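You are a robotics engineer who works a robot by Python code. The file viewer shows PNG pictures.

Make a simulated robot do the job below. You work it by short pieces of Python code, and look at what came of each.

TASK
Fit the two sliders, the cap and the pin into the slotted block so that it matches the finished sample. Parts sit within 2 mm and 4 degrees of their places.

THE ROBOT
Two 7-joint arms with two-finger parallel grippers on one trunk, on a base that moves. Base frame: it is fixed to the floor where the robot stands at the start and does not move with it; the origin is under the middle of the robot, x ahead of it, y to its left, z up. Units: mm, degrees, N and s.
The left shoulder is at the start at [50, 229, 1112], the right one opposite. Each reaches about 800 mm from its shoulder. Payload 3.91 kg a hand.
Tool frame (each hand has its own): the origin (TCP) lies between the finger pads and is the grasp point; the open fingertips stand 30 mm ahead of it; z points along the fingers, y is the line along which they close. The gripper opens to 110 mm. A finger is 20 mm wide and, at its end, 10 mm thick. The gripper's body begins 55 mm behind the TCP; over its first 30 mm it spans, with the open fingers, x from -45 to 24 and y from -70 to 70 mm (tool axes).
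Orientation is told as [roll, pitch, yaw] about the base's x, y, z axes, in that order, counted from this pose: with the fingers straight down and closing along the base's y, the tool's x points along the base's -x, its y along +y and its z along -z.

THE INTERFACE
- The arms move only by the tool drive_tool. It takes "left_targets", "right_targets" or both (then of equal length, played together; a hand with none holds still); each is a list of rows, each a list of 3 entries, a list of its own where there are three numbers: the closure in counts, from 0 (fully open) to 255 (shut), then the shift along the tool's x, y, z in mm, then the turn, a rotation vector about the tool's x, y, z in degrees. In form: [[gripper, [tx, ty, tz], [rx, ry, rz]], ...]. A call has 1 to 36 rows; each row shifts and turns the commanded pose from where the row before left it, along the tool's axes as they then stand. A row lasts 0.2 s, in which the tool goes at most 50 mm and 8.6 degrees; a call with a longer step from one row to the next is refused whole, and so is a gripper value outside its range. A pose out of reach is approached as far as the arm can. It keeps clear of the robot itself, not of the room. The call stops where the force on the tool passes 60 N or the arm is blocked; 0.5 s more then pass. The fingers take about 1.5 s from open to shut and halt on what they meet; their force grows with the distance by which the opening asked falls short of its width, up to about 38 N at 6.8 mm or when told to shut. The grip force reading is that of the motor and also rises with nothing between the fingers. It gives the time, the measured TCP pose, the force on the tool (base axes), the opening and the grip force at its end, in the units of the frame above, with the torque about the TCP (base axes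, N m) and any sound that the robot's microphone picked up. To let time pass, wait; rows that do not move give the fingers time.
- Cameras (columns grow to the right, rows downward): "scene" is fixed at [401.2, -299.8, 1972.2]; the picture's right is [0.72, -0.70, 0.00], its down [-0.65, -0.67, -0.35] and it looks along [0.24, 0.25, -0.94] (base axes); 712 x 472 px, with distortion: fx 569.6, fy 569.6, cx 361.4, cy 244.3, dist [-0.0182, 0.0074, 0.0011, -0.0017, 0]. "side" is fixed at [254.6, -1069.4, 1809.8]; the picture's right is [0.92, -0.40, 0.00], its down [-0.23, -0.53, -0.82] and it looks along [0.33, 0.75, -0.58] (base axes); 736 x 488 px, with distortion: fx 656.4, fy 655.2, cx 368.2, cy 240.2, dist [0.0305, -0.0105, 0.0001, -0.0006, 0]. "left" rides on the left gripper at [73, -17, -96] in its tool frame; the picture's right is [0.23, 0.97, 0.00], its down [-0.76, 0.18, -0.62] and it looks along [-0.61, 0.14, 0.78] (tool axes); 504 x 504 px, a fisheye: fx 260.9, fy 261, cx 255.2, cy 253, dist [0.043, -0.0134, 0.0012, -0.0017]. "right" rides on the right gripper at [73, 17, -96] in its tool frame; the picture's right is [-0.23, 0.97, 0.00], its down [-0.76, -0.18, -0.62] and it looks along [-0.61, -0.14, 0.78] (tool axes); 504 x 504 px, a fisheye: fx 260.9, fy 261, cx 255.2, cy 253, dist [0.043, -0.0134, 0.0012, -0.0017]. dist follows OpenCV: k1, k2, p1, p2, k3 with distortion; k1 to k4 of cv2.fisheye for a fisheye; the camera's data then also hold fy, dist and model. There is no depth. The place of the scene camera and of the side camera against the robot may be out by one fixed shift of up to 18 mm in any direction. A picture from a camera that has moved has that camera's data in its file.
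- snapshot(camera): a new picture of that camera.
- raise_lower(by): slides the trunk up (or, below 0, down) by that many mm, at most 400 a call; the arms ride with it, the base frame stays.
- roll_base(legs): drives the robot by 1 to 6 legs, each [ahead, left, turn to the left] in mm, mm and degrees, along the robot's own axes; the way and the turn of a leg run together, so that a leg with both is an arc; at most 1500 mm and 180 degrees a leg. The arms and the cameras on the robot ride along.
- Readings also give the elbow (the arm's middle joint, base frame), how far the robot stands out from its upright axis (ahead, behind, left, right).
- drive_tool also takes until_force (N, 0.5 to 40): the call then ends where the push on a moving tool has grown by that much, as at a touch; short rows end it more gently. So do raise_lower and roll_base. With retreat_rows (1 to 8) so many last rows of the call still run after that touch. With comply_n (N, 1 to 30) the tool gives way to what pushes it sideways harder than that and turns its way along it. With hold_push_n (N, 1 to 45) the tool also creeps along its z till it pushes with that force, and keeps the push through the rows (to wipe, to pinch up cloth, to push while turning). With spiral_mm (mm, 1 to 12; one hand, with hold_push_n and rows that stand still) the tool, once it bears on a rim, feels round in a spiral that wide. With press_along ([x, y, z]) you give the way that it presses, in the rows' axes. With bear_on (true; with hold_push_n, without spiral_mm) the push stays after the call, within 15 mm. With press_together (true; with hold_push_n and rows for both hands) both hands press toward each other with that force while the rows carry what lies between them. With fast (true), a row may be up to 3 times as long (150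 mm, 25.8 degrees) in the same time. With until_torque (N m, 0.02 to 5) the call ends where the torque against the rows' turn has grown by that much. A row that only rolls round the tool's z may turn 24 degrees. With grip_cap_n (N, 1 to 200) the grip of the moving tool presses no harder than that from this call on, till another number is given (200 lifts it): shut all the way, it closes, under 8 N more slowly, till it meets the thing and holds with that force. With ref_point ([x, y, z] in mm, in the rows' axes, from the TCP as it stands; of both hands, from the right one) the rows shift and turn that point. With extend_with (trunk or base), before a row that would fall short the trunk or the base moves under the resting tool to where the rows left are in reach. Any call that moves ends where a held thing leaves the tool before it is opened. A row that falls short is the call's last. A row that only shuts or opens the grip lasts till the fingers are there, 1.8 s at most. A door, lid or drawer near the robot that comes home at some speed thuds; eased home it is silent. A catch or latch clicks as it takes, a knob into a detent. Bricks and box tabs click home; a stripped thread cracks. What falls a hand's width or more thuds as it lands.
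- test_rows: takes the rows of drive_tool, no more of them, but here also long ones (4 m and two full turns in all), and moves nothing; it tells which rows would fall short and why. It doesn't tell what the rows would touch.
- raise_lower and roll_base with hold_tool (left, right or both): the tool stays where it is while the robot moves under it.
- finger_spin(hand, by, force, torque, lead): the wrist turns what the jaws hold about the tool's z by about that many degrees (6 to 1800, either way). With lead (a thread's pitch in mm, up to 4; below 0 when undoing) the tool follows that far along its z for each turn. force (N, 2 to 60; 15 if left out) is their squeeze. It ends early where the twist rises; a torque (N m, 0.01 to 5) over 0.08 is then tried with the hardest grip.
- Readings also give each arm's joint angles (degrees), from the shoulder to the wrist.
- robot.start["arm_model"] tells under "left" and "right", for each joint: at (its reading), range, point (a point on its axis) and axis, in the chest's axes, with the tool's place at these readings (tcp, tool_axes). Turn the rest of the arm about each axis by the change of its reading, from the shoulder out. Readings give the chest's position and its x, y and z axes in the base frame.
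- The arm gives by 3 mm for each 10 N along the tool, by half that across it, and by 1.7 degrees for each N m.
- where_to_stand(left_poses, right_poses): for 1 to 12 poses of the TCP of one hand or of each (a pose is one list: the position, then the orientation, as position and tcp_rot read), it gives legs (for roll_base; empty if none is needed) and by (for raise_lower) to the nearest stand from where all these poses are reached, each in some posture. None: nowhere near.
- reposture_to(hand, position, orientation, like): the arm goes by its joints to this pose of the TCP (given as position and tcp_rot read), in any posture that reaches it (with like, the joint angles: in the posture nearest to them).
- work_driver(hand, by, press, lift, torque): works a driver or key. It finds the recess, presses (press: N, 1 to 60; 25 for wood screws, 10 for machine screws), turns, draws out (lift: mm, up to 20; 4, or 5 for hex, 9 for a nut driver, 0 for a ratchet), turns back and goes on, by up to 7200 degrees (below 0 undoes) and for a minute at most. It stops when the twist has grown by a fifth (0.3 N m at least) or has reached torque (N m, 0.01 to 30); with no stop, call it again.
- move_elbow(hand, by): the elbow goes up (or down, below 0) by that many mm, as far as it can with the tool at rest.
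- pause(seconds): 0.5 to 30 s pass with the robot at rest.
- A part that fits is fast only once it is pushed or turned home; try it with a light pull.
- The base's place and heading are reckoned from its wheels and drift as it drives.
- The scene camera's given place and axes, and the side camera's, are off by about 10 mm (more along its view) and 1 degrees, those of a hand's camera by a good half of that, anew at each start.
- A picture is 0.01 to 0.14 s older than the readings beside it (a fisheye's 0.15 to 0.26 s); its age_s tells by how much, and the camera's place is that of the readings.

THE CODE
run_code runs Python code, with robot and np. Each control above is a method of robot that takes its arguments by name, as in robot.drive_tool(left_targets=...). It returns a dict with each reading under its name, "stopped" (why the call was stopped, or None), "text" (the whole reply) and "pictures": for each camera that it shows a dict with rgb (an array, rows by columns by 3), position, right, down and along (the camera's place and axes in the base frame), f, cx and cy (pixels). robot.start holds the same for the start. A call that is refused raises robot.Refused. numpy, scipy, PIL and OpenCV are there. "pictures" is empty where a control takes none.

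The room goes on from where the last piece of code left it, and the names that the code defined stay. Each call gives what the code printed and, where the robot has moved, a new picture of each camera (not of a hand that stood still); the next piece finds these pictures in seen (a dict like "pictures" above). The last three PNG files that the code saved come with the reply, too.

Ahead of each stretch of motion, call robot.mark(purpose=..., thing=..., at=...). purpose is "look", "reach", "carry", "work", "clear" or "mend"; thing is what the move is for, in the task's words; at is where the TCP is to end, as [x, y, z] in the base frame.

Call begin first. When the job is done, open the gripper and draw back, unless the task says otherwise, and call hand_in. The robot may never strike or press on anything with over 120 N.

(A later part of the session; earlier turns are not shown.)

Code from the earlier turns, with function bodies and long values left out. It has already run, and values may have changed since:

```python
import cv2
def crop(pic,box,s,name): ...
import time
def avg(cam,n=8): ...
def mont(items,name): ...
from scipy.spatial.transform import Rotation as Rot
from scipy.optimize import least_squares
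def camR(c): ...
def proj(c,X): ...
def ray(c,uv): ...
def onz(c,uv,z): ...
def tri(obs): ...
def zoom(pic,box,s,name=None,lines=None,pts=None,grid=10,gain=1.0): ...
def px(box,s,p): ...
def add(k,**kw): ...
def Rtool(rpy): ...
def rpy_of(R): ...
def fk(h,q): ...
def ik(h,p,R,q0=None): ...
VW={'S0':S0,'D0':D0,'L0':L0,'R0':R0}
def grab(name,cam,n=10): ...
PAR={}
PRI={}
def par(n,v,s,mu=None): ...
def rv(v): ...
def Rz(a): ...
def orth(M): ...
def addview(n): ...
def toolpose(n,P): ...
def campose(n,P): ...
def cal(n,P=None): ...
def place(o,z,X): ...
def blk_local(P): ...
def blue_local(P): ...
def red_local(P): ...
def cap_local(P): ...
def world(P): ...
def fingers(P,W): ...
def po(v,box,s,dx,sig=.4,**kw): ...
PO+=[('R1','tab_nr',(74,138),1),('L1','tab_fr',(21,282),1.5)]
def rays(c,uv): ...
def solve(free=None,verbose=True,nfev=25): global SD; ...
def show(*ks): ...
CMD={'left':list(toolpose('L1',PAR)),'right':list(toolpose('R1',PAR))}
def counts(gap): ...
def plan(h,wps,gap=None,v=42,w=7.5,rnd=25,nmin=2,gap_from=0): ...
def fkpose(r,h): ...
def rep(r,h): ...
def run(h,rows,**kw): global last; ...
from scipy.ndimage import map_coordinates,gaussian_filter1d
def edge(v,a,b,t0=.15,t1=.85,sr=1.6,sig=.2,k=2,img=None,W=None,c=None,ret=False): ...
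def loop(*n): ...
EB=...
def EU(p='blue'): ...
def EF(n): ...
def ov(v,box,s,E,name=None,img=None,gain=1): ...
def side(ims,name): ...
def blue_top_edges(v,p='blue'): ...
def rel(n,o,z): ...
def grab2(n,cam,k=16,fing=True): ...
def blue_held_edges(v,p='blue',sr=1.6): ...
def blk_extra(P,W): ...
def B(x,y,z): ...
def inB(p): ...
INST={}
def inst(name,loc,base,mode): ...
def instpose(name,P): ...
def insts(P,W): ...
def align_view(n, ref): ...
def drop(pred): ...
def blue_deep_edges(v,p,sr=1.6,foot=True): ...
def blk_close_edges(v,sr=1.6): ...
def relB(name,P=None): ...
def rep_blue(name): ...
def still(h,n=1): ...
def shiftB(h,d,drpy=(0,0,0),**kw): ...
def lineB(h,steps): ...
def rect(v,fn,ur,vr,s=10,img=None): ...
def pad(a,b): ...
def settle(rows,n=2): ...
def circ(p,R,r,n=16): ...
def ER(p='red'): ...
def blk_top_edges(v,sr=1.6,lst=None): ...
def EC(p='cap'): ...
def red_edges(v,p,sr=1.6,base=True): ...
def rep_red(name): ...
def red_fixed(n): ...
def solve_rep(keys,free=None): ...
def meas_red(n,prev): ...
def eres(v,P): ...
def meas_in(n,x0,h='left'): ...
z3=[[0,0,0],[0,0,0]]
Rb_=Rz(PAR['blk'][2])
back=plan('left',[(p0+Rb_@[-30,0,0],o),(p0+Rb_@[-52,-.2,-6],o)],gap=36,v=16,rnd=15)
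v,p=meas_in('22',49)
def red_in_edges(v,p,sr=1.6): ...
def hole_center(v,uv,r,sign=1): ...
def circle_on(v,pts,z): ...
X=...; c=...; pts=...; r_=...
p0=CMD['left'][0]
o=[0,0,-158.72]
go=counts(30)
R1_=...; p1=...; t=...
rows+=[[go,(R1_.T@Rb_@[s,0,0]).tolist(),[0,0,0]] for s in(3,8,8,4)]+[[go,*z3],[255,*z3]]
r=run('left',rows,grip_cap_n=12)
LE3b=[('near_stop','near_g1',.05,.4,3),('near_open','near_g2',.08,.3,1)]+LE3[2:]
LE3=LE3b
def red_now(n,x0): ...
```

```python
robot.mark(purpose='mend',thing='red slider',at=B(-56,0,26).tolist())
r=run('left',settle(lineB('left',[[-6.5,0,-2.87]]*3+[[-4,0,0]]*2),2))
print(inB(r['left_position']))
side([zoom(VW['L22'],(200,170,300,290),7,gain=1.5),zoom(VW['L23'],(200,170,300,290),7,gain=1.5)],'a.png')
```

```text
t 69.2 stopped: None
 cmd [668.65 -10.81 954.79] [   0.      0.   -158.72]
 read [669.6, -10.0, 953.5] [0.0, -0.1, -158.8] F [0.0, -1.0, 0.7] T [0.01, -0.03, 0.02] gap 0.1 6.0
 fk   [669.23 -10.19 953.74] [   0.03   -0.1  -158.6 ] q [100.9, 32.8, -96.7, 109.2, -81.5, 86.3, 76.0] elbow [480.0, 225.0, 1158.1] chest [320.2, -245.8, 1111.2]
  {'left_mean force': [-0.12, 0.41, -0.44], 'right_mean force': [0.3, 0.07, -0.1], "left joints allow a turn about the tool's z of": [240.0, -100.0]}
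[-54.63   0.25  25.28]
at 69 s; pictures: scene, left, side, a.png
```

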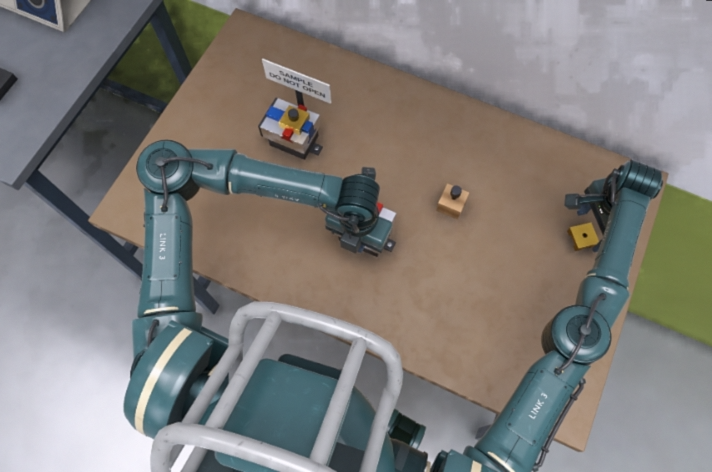

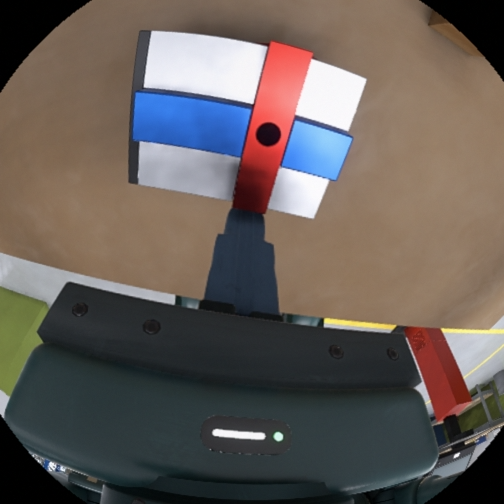

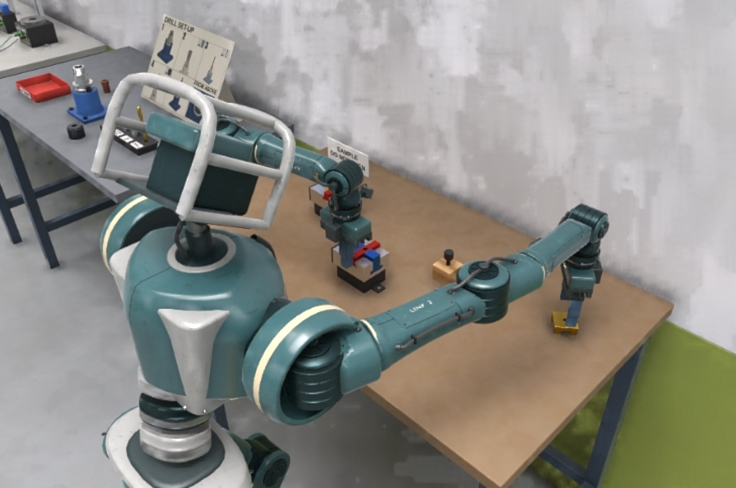

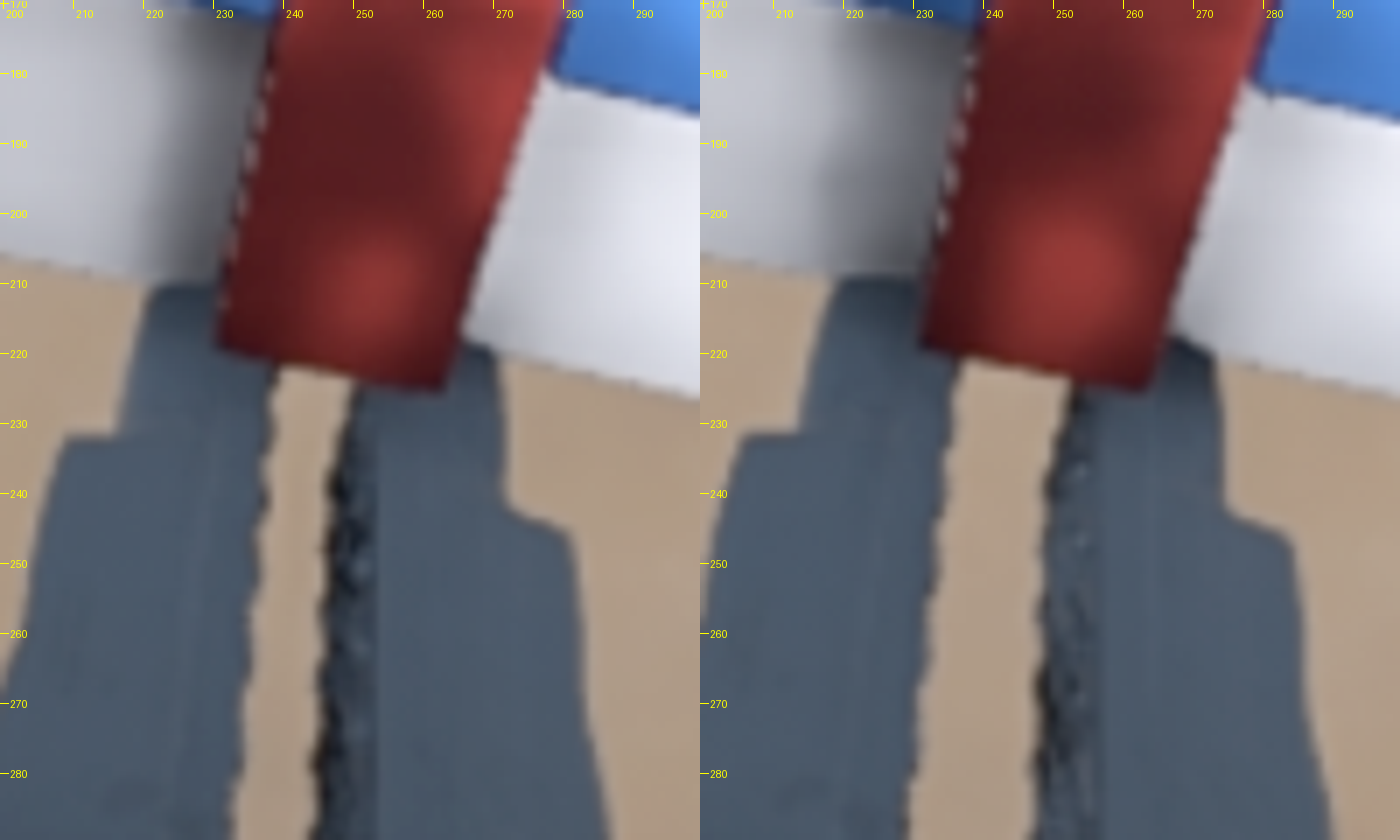

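```python
hx=red_now('24',50);e=inB(toolpose('L24',PAR)[0])
robot.mark(purpose='mend',thing='red slider',at=B(-30,0,34).tolist())
p0=CMD['left'][0];dz=34.3-e[2]
rows=plan('left',[(p0+Rb_@[0,-e[1],dz],[0,0,-158.75])],gap=30,v=5,nmin=4)
Rk=Rtool([0,0,-158.75]);rows+=[[counts(30),(Rk.T@Rb_@[s,0,0]).tolist(),[0,0,0]] for s in(2,4,5,5,5,4,2)]
r=run('left',rows,until_force=4)
if not r['stopped'] and r['left_finger_gap']>25:
    r=run('left',settle([[255,*z3]],1),grip_cap_n=12)
hx=red_now('25',29)
```

```text
tcp [-54.86  -0.7   26.23] [  -0.06   -0.1  -158.64]
red hole [ 1.79 -0.15  9.7 ] 5.487448127358091
t 71.7 stopped: None
 cmd [693.55  -0.36 962.86] [   0.      0.   -158.75]
 read [693.6, -0.4, 960.7] [0.0, -0.1, -158.8] F [0.2, -0.5, 0.7] T [-0.05, -0.01, 0.01] gap 29.9 0.1
 fk   [693.08  -0.27 960.59] [   0.03   -0.12 -158.82] q [100.8, 31.3, -96.1, 103.1, -81.0, 87.5, 71.3] elbow [484.9, 216.7, 1160.7] chest [320.2, -245.8, 1111.2]
  {"left joints allow a turn about the tool's z of": [240.0, -100.0]}
t 73.7 stopped: None
 cmd [693.55  -0.36 962.86] [   0.      0.   -158.75]
 read [694.4, -0.6, 961.5] [0.1, -0.1, -158.8] F [-0.6, -0.8, -0.6] T [0.02, -0.01, -0.01] gap 16.9 11.0
 fk   [693.25  -0.26 960.67] [   0.08   -0.21 -158.62] q [100.8, 31.3, -96.1, 103.0, -80.9, 87.5, 71.4] elbow [487.4, 220.2, 1160.7] chest [320.2, -245.9, 1111.2]
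  {'left_mean force': [0.3, -0.22, 0.14], 'right_mean force': [-0.2, -0.13, -0.05], "left joints allow a turn about the tool's z of": [240.0, -100.0]}
tcp [-28.43   0.21  33.6 ] [   0.02   -0.19 -158.65]
red hole [1.91 0.1  9.7 ] 5.337409298430895
at 74 s; pictures: scene, left, side
```

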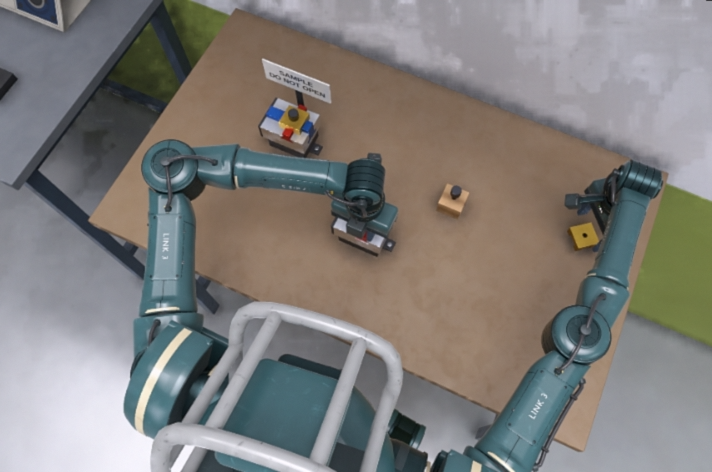

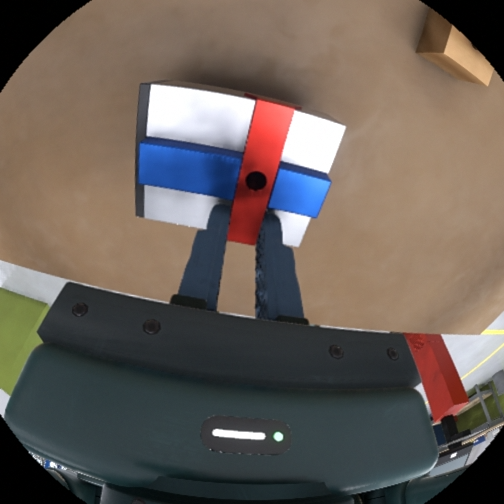

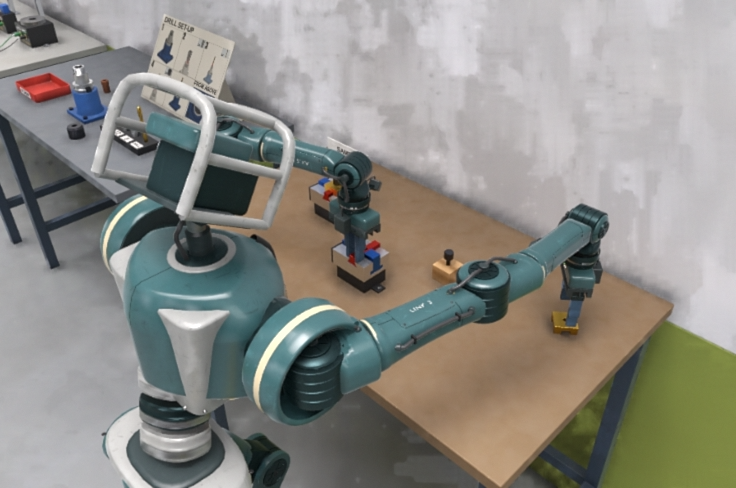

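```python
robot.mark(purpose='mend',thing='red slider',at=B(-30.3,0,33.6).tolist())
r=run('left',settle(lineB('left',[[-.9,-.1,0],[-.85,-.1,0]]),3))
hx=red_now('26',29)
```

```text
t 74.9 stopped: None
 cmd [692.    -1.18 962.86] [   0.      0.   -158.75]
 read [692.7, -1.4, 962.1] [0.0, -0.1, -158.8] F [1.7, 1.5, 3.4] T [0.04, 0.03, 0.02] gap 16.9 11.0
 fk   [692.37  -0.8  961.11] [   0.01   -0.04 -158.61] q [100.9, 31.3, -96.1, 103.3, -81.0, 87.5, 71.7] elbow [487.4, 220.2, 1160.7] chest [320.1, -245.8, 1111.2]
  {'left_mean force': [0.97, 0.82, 2.44], 'right_mean force': [0.16, -0.3, -0.19], "left joints allow a turn about the tool's z of": [240.0, -100.0]}
tcp [-29.39  -0.01  33.65] [   0.02   -0.15 -158.63]
red hole [ 0.94 -0.14  9.7 ] 5.328617339455978
at 75 s; pictures: scene, side
```

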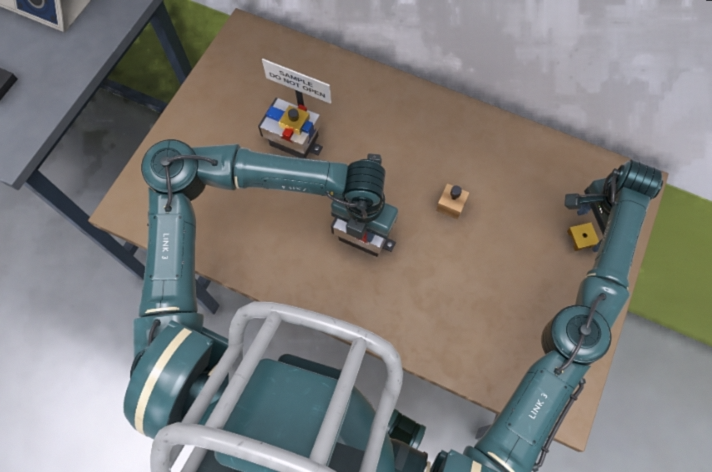

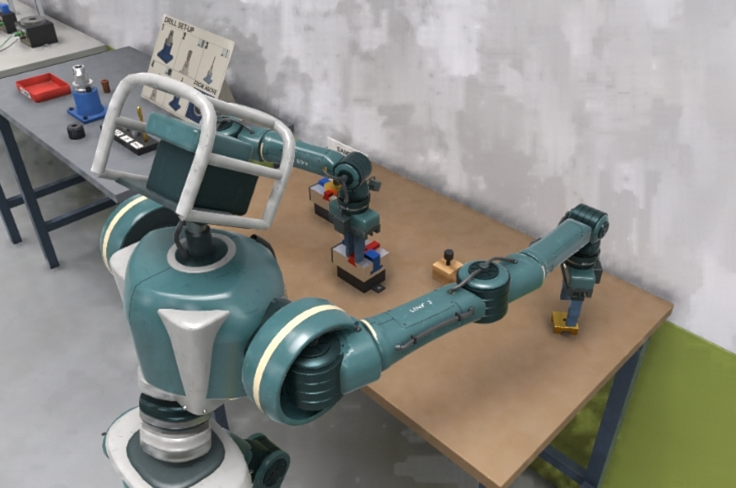

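```python
r=run('left',settle(lineB('left',[[-.45,0,.1],[-.45,0,.1]]),2))
hx=red_now('27',29)
```

```text
t 75.8 stopped: None
 cmd [691.16  -1.51 963.06] [   0.      0.   -158.75]
 read [691.5, -1.4, 962.4] [0.0, -0.1, -158.8] F [-0.8, -1.4, -1.0] T [-0.03, -0.01, 0.0] gap 16.9 11.2
 fk   [690.64  -1.4  961.4 ] [   0.1    -0.12 -158.73] q [100.9, 31.5, -96.0, 103.7, -80.9, 87.5, 71.8] elbow [487.0, 218.5, 1160.9] chest [320.1, -245.9, 1111.2]
  {'left_mean force': [0.06, -0.2, 0.19], 'right_mean force': [0.1, -0.53, 0.32], "left joints allow a turn about the tool's z of": [240.0, -100.0]}
tcp [-31.51   0.14  33.64] [   0.06   -0.19 -158.75]
red hole [-1.19 -0.04  9.7 ] 5.328638083649905
at 76 s; pictures: scene, side
```

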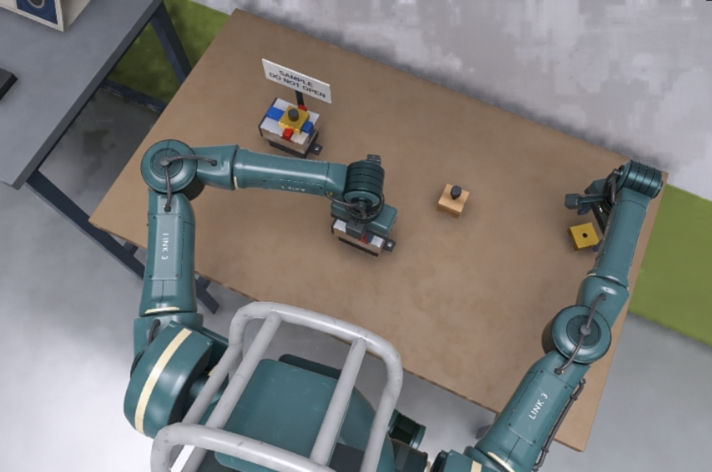

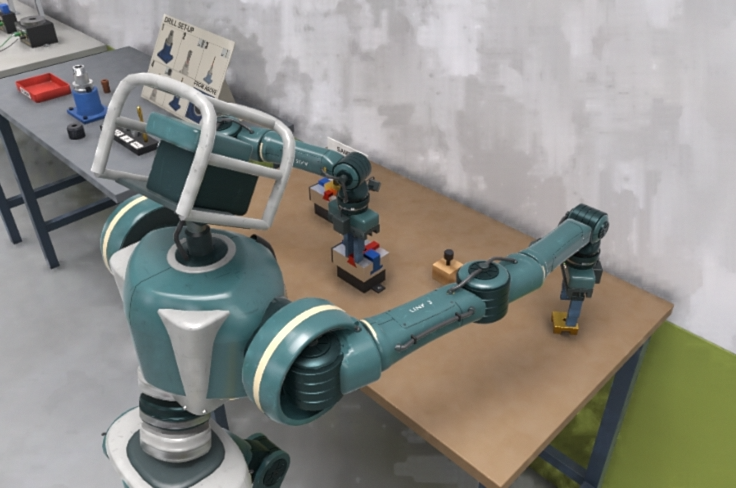

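```python
r=run('left',settle(lineB('left',[[.5,0,0],[.5,0,0]]),3))
hx=red_now('28',29)
```

```text
t 76.9 stopped: None
 cmd [692.09  -1.15 963.06] [   0.      0.   -158.75]
 read [690.9, -1.5, 961.0] [0.0, -0.1, -158.7] F [0.2, -1.7, 0.1] T [0.0, 0.03, -0.02] gap 16.9 10.6
 fk   [691.34  -0.93 960.93] [   0.12   -0.2  -158.63] q [100.8, 31.5, -96.0, 103.5, -80.9, 87.5, 71.7] elbow [485.7, 216.7, 1162.5] chest [320.2, -246.0, 1111.2]
  {'left_mean force': [0.24, -1.79, -0.28], 'right_mean force': [-0.48, 0.21, -0.29], "left joints allow a turn about the tool's z of": [240.0, -100.0]}
tcp [-30.68   0.29  33.59] [   0.09   -0.08 -158.69]
red hole [-0.32  0.11  9.7 ] 5.3422505134905
at 77 s; pictures: scene, side
```

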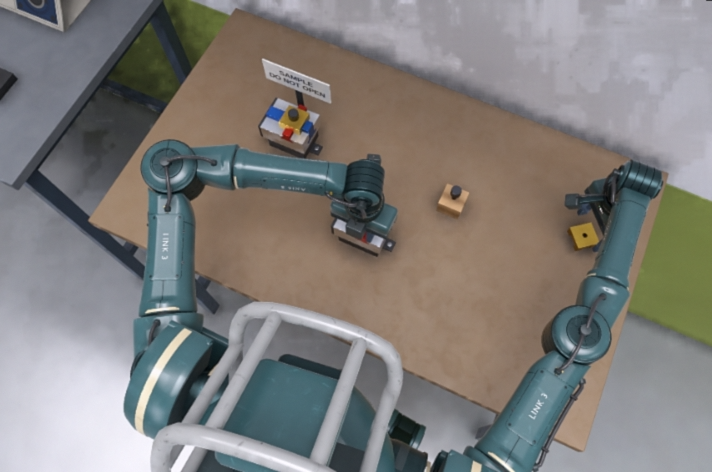

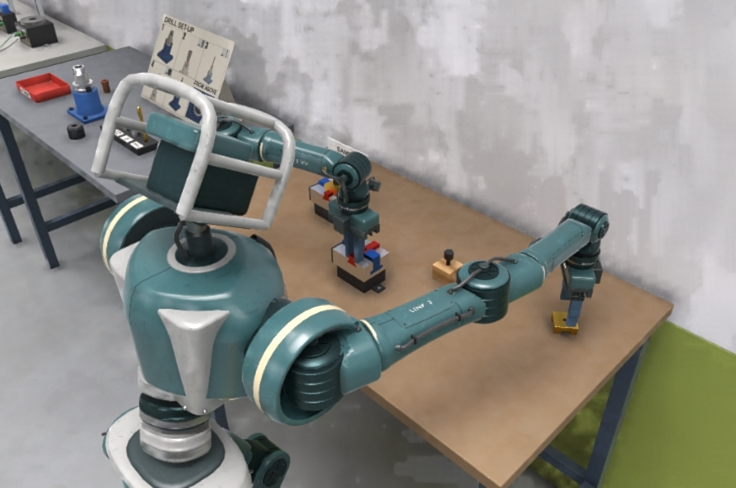

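```python
drop(lambda v,k:v=='L23')
R29=grab2('R29','right');D29=grab('D29','side',3)
def cap_edges(v,p,sr=1.6):
    for a,b in loop(*[f'{p}_{i}' for i in '1234']):edge(v,a,b,sr=sr,k=3)
cap_edges('R29','cap',4);solve(['v_R29','cap'],False);cap_edges('R29','cap');solve(['v_R29','cap','capd'],False)
for a,b in(('b1','w1'),('b4','w4'),('wt1','wt4')):edge('R29','cap_'+a,'cap_'+b,.25,.75,sig=.3)
for a,b in(('w1','wt1'),('w4','wt4')):edge('R29','cap_'+a,'cap_'+b,.3,.6,k=1,sig=.4)
for v in('S0','L1','R1','D0'):
    for a,b in loop(*[f'cap_{i}' for i in '1234']):edge(v,a,b,sr=1.2,sig=.3)
c,pts=hole_center('R29',proj(cal('R29'),world(PAR)['cap_hole'])[0],7.5);PO.append(('R29','cap_hole',c,.4))
solve_rep(['R29'],['v_R29','cap','capd']);show('cap','capd','v_R29');print(rel('R29',PAR['cap'],PAR['tz'][0]))
ECn=lambda p:[(f'{p}_{a}',f'{p}_{b}') for a,b in loop('3','b3','n3','nt3','nt4','n4','b4','4')]
side([ov('R29',(200,135,310,245),6,EC()),ov('D0',(545,305,585,340),16,ECn('cap')),ov('L1',(12,208,48,245),14,EC())],'a.png')
```

```text
R29 pts rms 0.08 []
R29 edges rms 0.13 []
cap [1041.61 -302.25  150.04] +- [0.22 0.14 0.19]
capd [24.09 24.17 18.46 12.4   9.5   9.3 ] +- [0.09 0.09 0.23 0.21 5.   0.52]
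v_R29 [-0.49 -0.29  1.01 -0.01 -0.02 -0.01] +- [0.28 0.23 0.49 0.1  0.1  0.1 ]
(array([-0.33, -0.43, 72.69]), array([  -0.06,   -0.14, -179.88]))
at 77 s; pictures: a.png
```

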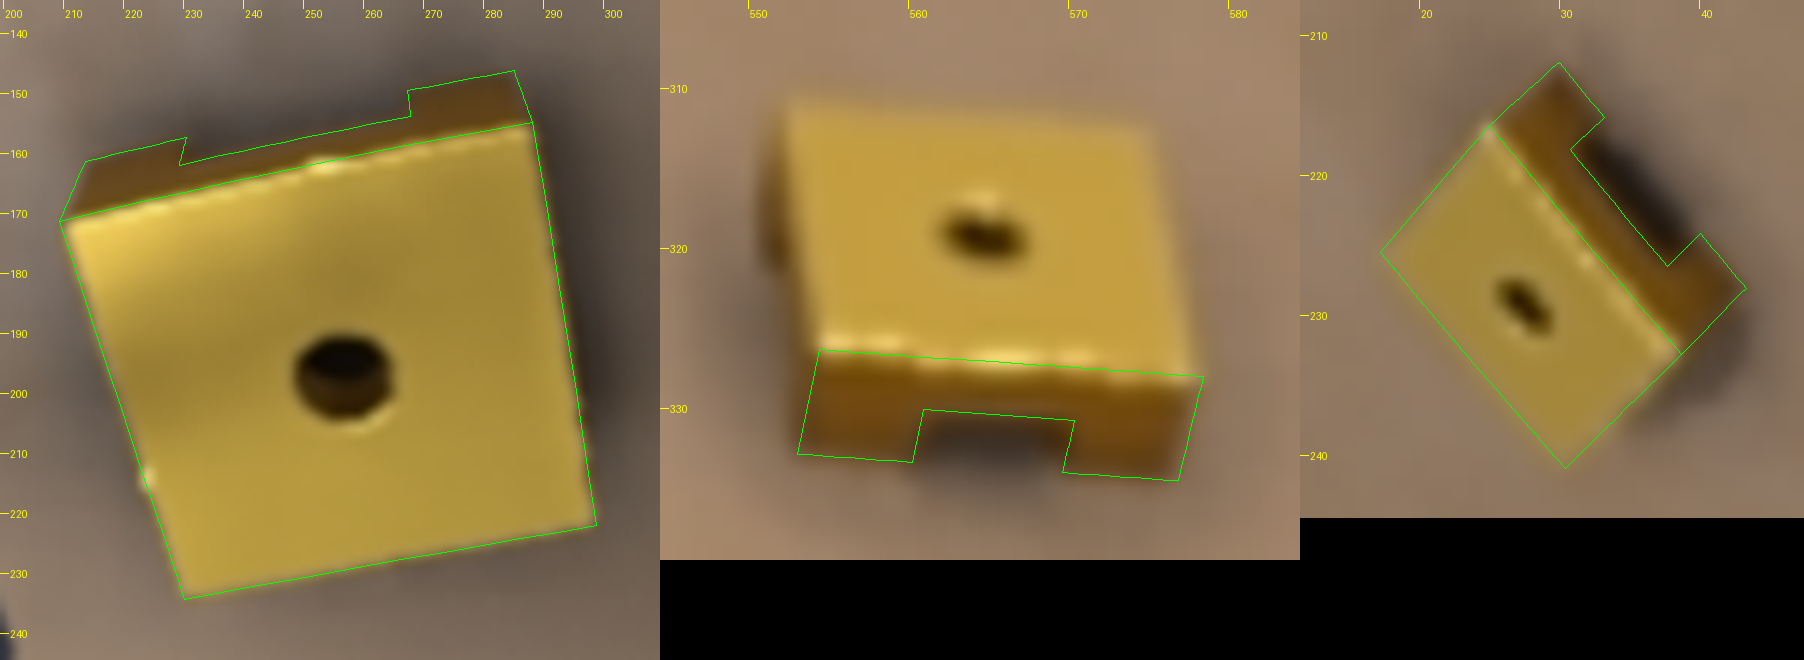

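```python
robot.mark(purpose='clear',thing='red slider',at=B(-165,100,85).tolist())
r=run('left',[[counts(32),*z3]])
assert r['left_finger_gap']>27
e,a=rel('R29',PAR['cap'],PAR['tz'][0]);d=Rz(PAR['cap'][2])@(np.array([0,0,36.])-e)
p0=CMD['left'][0]
rl_=plan('left',[(p0+[0,0,40],-158.75),(B(-165,100,85),115)],rnd=22,w=8.2)
dn=plan('right',[(CMD['right'][0]+d,[0,.1,-30.1])],gap=64,v=10)
rr_=still('right',max(0,len(rl_)-len(dn)-1))+settle(dn,1)+[[255,*z3]]*2
rl_,rr_=pad(rl_,rr_)
print(len(rl_),robot.test_rows(left_targets=rl_,right_targets=rr_)['text'])
robot.mark(purpose='reach',thing='cap',at=(CMD['right'][0]+d).tolist())
r=run(('left','right'),(rl_,rr_),grip_cap_n=20)
R30=grab2('R30','right');L30=grab2('L30','left',24,fing=False)
par('cap2',PAR['cap'],[1.5,1.5,1]);inst('cap2',cap_local,'cap','table')
def cap_held_edges(v,p,sr=1.6):
    edge(v,p+'_1',p+'_4',sr=sr,k=3);edge(v,p+'_2',p+'_3',.25,.75,sr=sr,k=3);edge(v,p+'_1',p+'_2',.05,.2,sr=sr);edge(v,p+'_4',p+'_3',.05,.2,sr=sr)
cap_held_edges('R30','cap2',4);solve(['v_R30','cap2'],False);cap_held_edges('R30','cap2');solve_rep(['R30'],['v_R30','cap2']);print(rel('R30',PAR['cap2'],PAR['tz'][0]))
ov('R30',(170,140,340,310),6,EC('cap2'),'a.png')
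```

```text
t 77.5 stopped: None
 cmd [692.09  -1.15 963.06] [   0.      0.   -158.75]
 read [690.9, -1.3, 961.0] [0.0, -0.2, -158.7] F [-0.6, -0.6, -0.4] T [0.01, -0.01, 0.0] gap 32.2 0.1
 fk   [691.32  -0.71 960.89] [   0.13   -0.2  -158.63] q [100.8, 31.5, -96.0, 103.5, -80.9, 87.5, 71.7] elbow [485.7, 216.7, 1162.5] chest [320.2, -245.8, 1111.2]
  {'left_mean force': [0.25, -0.82, -0.53], 'right_mean force': [-0.07, 0.04, 0.06], "left joints allow a turn about the tool's z of": [240.0, -100.0]}
16 every row is in reach
t 82.0 stopped: None
 cmd [ 530.56   42.9  1013.22] [  0.   0. 115.]
 read [531.0, 41.5, 1011.1] [0.0, 0.1, 115.1] F [-0.4, 0.0, 0.2] T [-0.02, 0.0, 0.01] gap 32.2 0.1
 fk   [ 530.56   43.17 1011.08] [ -0.04   0.23 115.01] q [104.3, 58.4, -83.9, 135.6, -71.6, 97.0, -7.2] elbow [357.9, 281.9, 1161.6] chest [320.2, -245.8, 1110.7]
  {'left_mean force': [-0.01, 0.32, -0.03], 'right_mean force': [0.36, -0.04, -0.23], "left joints allow a turn about the tool's z of": [170.0, -180.0], "right joints allow a turn about the tool's z of": [300.0, -40.0]}
t 82.0 stopped: None
 cmd [1040.88 -301.8   883.95] [  0.    0.1 -30.1]
 read [1042.6, -302.5, 883.6] [0.0, -0.1, -29.7] F [0.2, -0.6, -0.3] T [0.01, -0.01, 0.03] gap 47.7 18.7
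 fk   [1041.46 -301.69  884.06] [ -0.06  -0.15 -29.72] q [87.0, 15.3, -93.5, 15.6, -86.8, 86.0, -129.0] elbow [750.9, -390.7, 1092.7] chest [320.2, -245.8, 1110.7]
  {'left_mean force': [-0.01, 0.32, -0.03], 'right_mean force': [0.36, -0.04, -0.23], "left joints allow a turn about the tool's z of": [170.0, -180.0], "right joints allow a turn about the tool's z of": [300.0, -40.0]}
R30 edges rms 0.11 []
(array([ 0.19,  0.18, 35.77]), array([   0.  ,   -0.13, -180.06]))
at 82 s; pictures: scene, right, left, side, a.png
```

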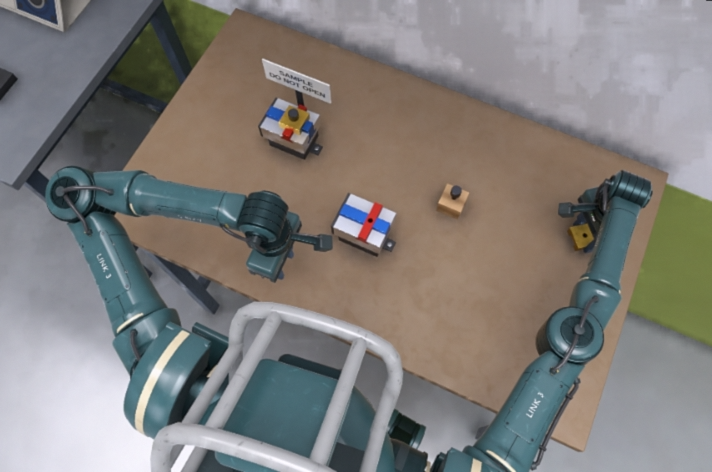

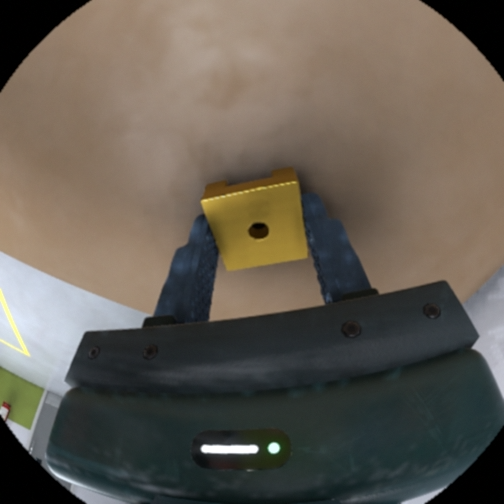

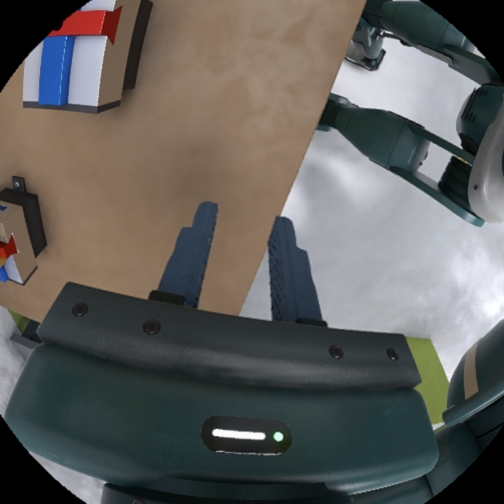

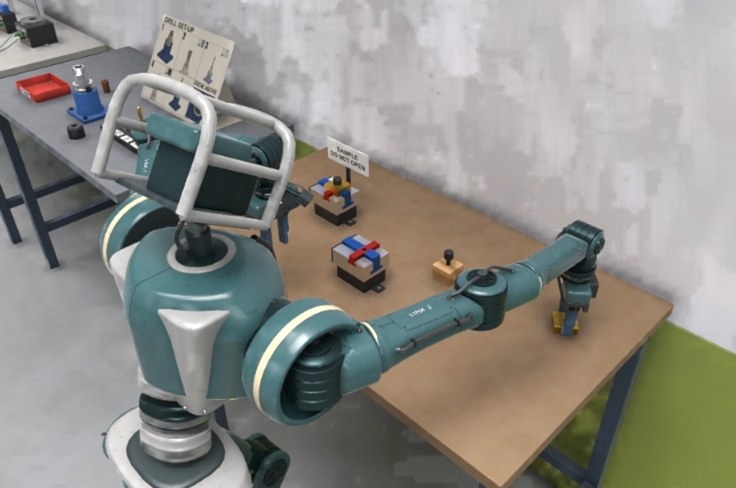

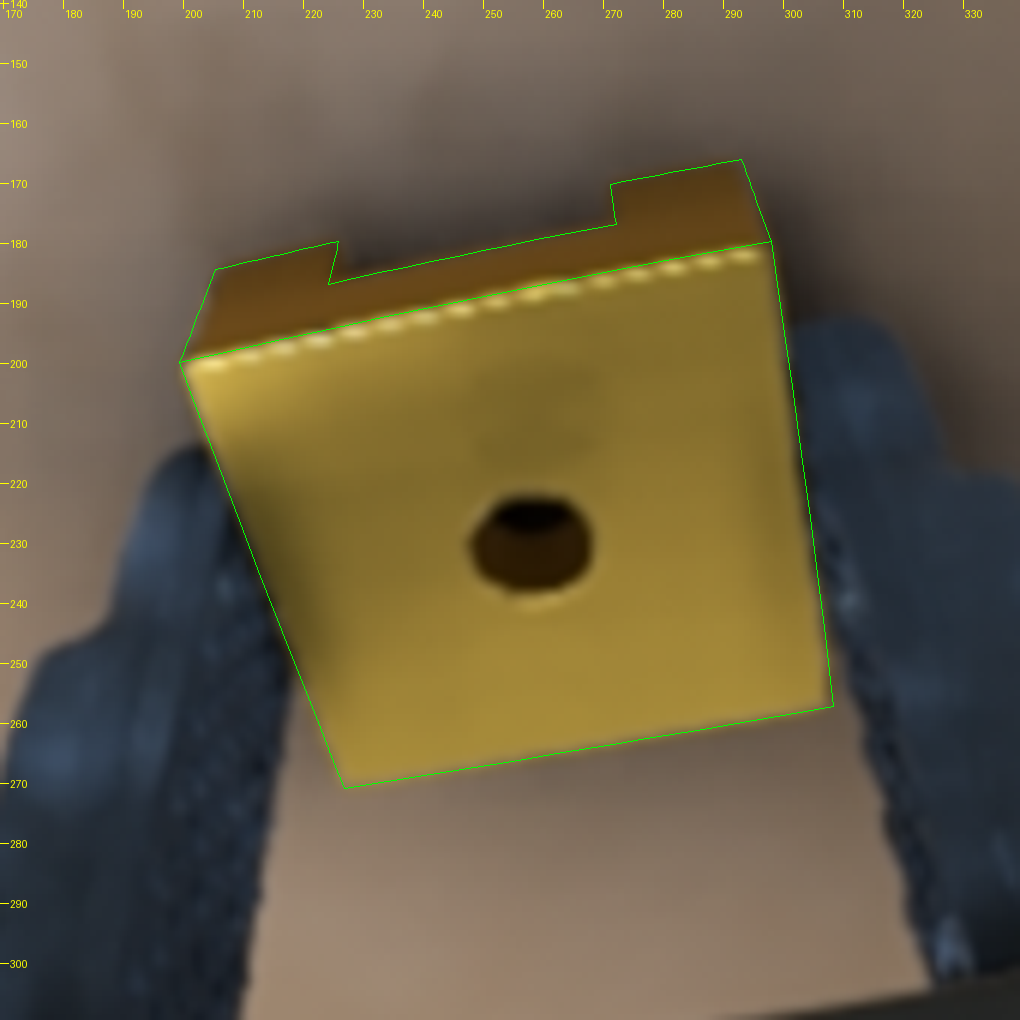

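```python
e,a=rel('R30',PAR['cap2'],PAR['tz'][0]);off=toolpose('R30',PAR)[0]-CMD['right'][0];print(off);off=off*.5
yaw=rpy_of(CMD['right'][1])[2]+PAR['blk'][2]+90-PAR['cap2'][2];p0=CMD['right'][0];tg=B(0,0,e[2]+17)-off
rows=settle(plan('right',[(p0+[-6,2,55],-30.1),(B(0,-70,e[2]+32),yaw),(B(0,-8,e[2]+27),yaw),(tg,yaw)],rnd=35),3)
print(len(rows),robot.test_rows(right_targets=rows)['text'])
robot.mark(purpose='carry',thing='cap',at=B(0,0,40).tolist())
r=run('right',rows)
R31=grab2('R31','right');L31=grab2('L31','left',24,fing=False);D31=grab('D31','side',3)
par('cap31',[*e,0,0,0],[.7,.4,.5,.5,1,.5]);inst('cap31',cap_local,'cap','R31')
par('redH',[-.3,.1,-11.8,0,0,0],[1,.4,.3,.2,.2,.4]);inst('redH',red_local,'red','blk')
ov('R31',(140,50,370,310),4,EC('cap31')+EB,'a.png');ov('L31',(10,0,170,125),7,EC('cap31')+EB+ER('redH'),'b.png')
```

```text
[ 0.99 -0.24  0.61]
17 every row is in reach
t 85.5 stopped: None
 cmd [720.11   9.71 980.68] [ -0.     0.   -69.13]
 read [719.5, 6.9, 981.5] [-0.2, 0.0, -68.7] F [-0.3, -0.1, -2.8] T [-0.03, 0.0, 0.03] gap 47.7 18.5
 fk   [718.7    8.49 981.27] [ -0.12   0.06 -68.62] q [98.8, -4.4, -90.8, 67.9, -81.2, 91.9, -18.0] elbow [719.5, -291.5, 1159.1] chest [320.3, -245.7, 1111.5]
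  {'left_mean force': [0.25, 0.05, -0.33], 'right_mean force': [0.12, -0.02, -2.28], "right joints allow a turn about the tool's z of": [190.0, -150.0]}
at 86 s; pictures: scene, right, side, a.png, b.png
```

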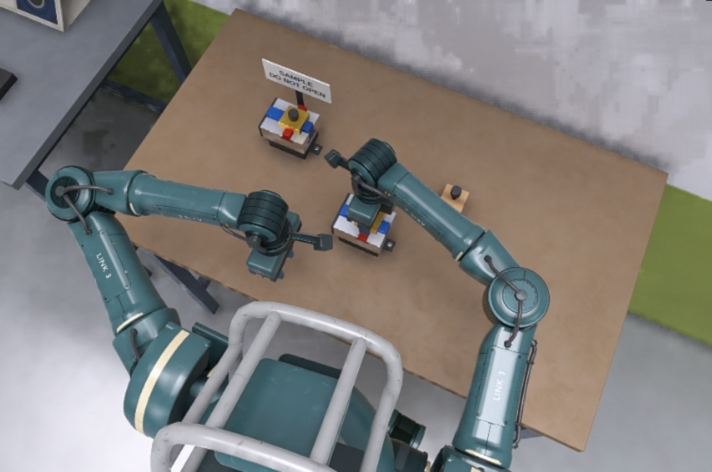

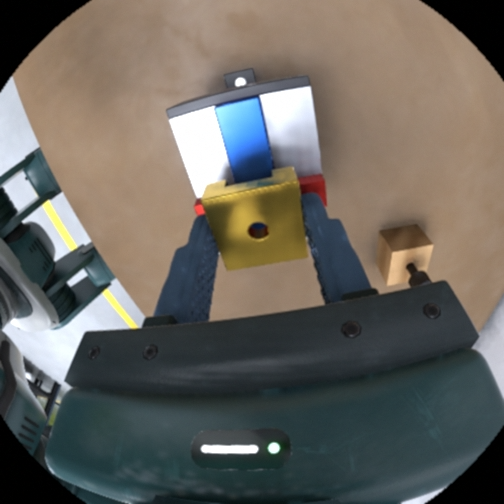

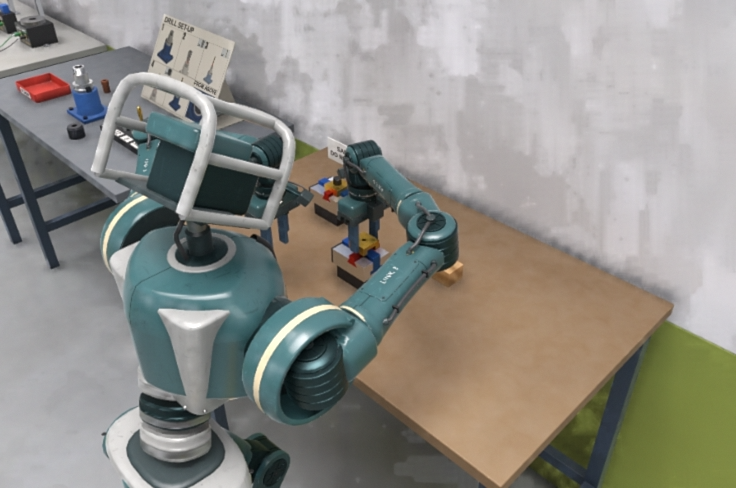

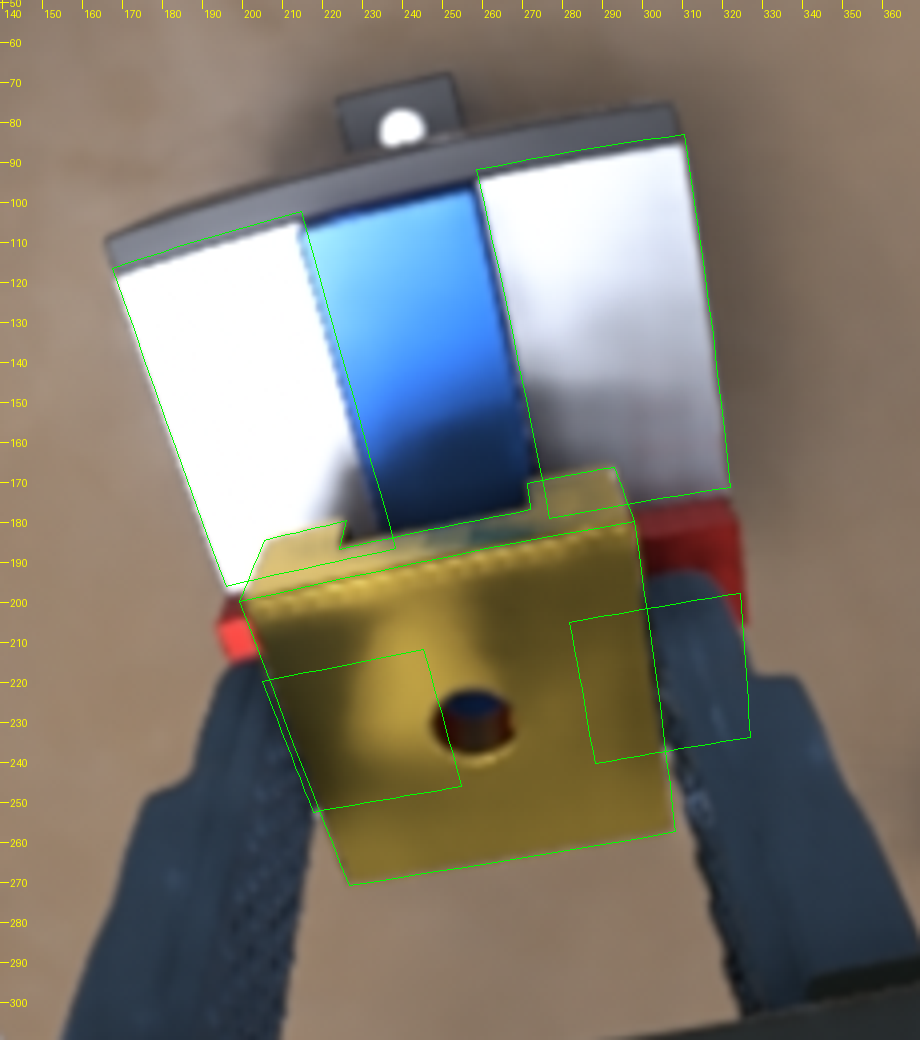

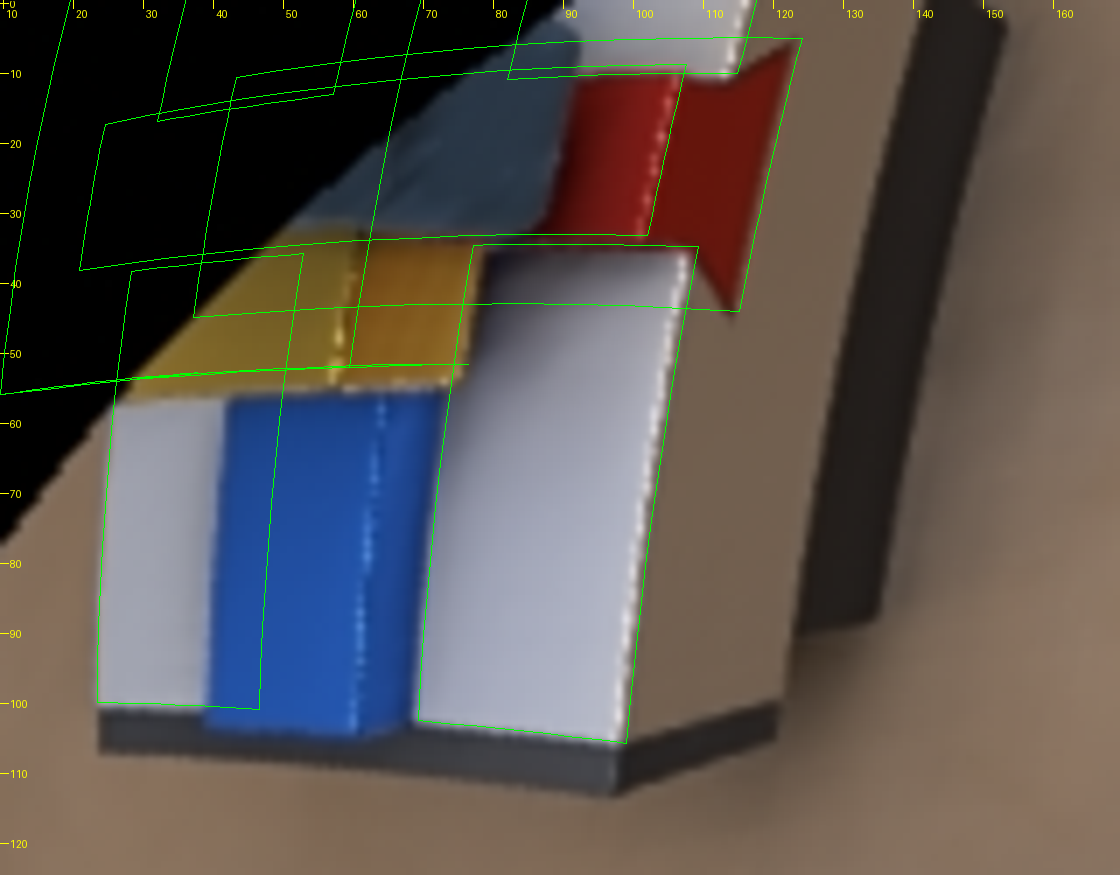

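```python
RE=[('near_stop','ni_stop',.1,.8,2),('far_stop','fi_stop',.1,.85,2),('near_stop','near_g1',.08,.9,3),('far_stop','far_g1',.08,.6,3),('far_g1','fi_g1',.1,.35,2),('near_g1','ni_g1',.03,.08,1)]
LS=[('near_stop','ni_stop',.1,.9,2),('far_stop','fi_stop',.1,.5,2),('near_stop','near_g1',.08,.9,3),('far_stop','far_g1',.08,.55,2),('near_g1','ni_g1',.08,.3,1),('near_g2','near_open',.08,.25,1)]
def loose(v):PRI['v_'+v]=(PRI['v_'+v][0],np.array([2,2,.7,.1,.1,.2]))
def fit_views(n,ls=LS,re=RE):
    for v,l in(('R'+n,re),('L'+n,ls)):
        loose(v);blk_top_edges(v,3.5,l);solve(['v_'+v],False);blk_top_edges(v,1.6,l)
    edge('L'+n,'blk_ped2','blk_ped',.05,.7,sig=.3,k=3,sr=2.5);solve(['v_R'+n,'v_L'+n],False)
def rep_part(name):
    p,R=relB(name);print(name,p,'angles',Rot.from_matrix(Rz(-90)@R).as_euler('xyz',degrees=True));return p,R
def meas_cap(n):
    fit_views(n);p='cap'+n;v='R'+n
    edge(v,p+'_2',p+'_3',.1,.9,k=3);edge(v,p+'_2',p+'_1',.03,.15,k=1);edge(v,p+'_3',p+'_4',.03,.2,k=1);edge(v,p+'_b4',p+'_w4',.25,.75,k=1);edge(v,p+'_wt1',p+'_wt4',.2,.7);edge(v,p+'_1',p+'_4',.55,.9,sr=1)
    solve(['v_'+v,p],False);rep_part(p)
    edge('L'+n,p+'_4',p+'_1',.1,.6,k=3,sr=3,sig=.3);edge('L'+n,p+'_b4',p+'_n4',.2,.8,sr=3,sig=.3)
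    solve_rep([v,'L'+n],['v_'+v,'v_L'+n,p]);show(p);return rep_part(p)
p,R=meas_cap('31')
edge('L31','redH_bl','redH_bfl',.2,.8,sig=.3);edge('R31','redH_tnr','redH_tfr',.3,.8,k=1,sig=.3);edge('R31','redH_tnl','redH_tfl',.7,.9,k=1,sig=.3);solve(['redH'],False);show('redH')
ov('L31',(10,0,170,125),7,EC('cap31')+ECn('cap31')+EB+ER('redH'),'b.png')
```

```text
no edge R31 cap31_1 cap31_4
cap31 [-2.26 -0.38 17.26] angles [0.26 0.3  0.14]
L31 edges rms 0.09 []
R31 edges rms 0.09 []
cap31 [-0.12 -0.08 36.07  0.14  0.37  0.17] +- [0.14 0.2  0.25 0.36 0.41 0.29]
cap31 [-2.28 -0.4  17.21] angles [0.25 0.37 0.14]
redH [ -0.44   0.1  -11.5    0.01   0.03   0.08] +- [0.14 0.4  0.23 0.2  0.2  0.39]
at 86 s; pictures: b.png
```

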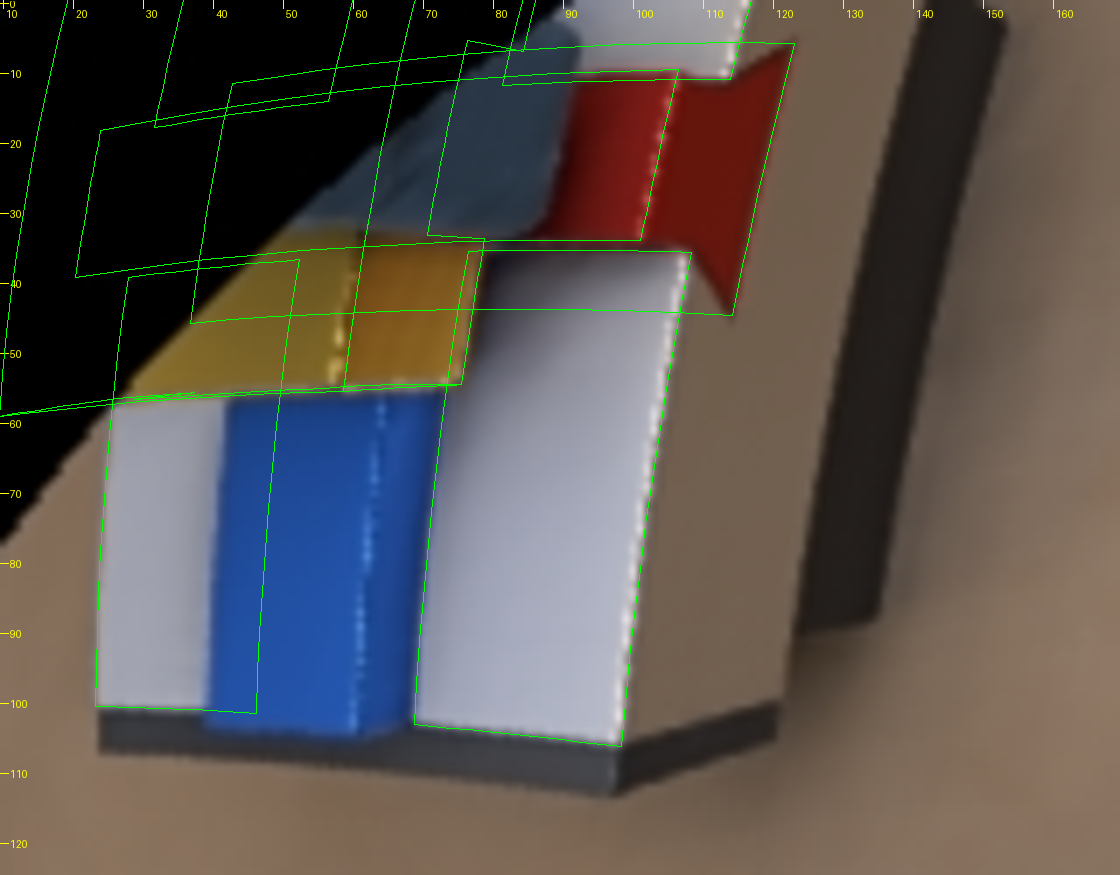

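```python
robot.mark(purpose='carry',thing='cap',at=B(0,0,40).tolist())
r=run('right',settle(shiftB('right',[-.2-p[0],.05-p[1],12-p[2]],(0,0,-.1),v=4),3))
def new_cap(n,prev):
    grab2('R'+n,'right');grab2('L'+n,'left',20,fing=False);align_view('L'+n,'L31')
    par('cap'+n,PAR[prev],[.3,.2,.3,.3,.4,.3]);inst('cap'+n,cap_local,'cap','R'+n);return meas_cap(n)
p,R=new_cap('32','cap31')
```

```text
t 87.0 stopped: None
 cmd [721.88  10.88 975.47] [ -0.     0.   -69.23]
 read [722.5, 9.3, 974.9] [-0.2, 0.0, -68.7] F [0.0, -0.2, -1.6] T [0.03, 0.02, 0.0] gap 47.7 18.8
 fk   [721.72   9.38 974.79] [ -0.13  -0.   -68.7 ] q [98.2, -4.6, -91.3, 67.2, -81.6, 91.4, -18.5] elbow [716.1, -294.9, 1154.1] chest [320.3, -245.8, 1111.5]
  {'left_mean force': [-0.24, -0.08, -0.29], 'right_mean force': [-0.24, 0.12, -2.52], "right joints allow a turn about the tool's z of": [190.0, -150.0]}
cap32 [ 0.69 -0.19 10.71] angles [0.3  0.57 0.14]
L32 edges rms 0.13 []
R32 edges rms 0.11 []
cap32 [-0.22 -0.07 36.04  0.13  0.51  0.05] +- [0.09 0.12 0.17 0.23 0.21 0.19]
cap32 [ 0.79 -0.04 11.01] angles [0.32 0.45 0.09]
at 87 s; pictures: scene, right, side
```

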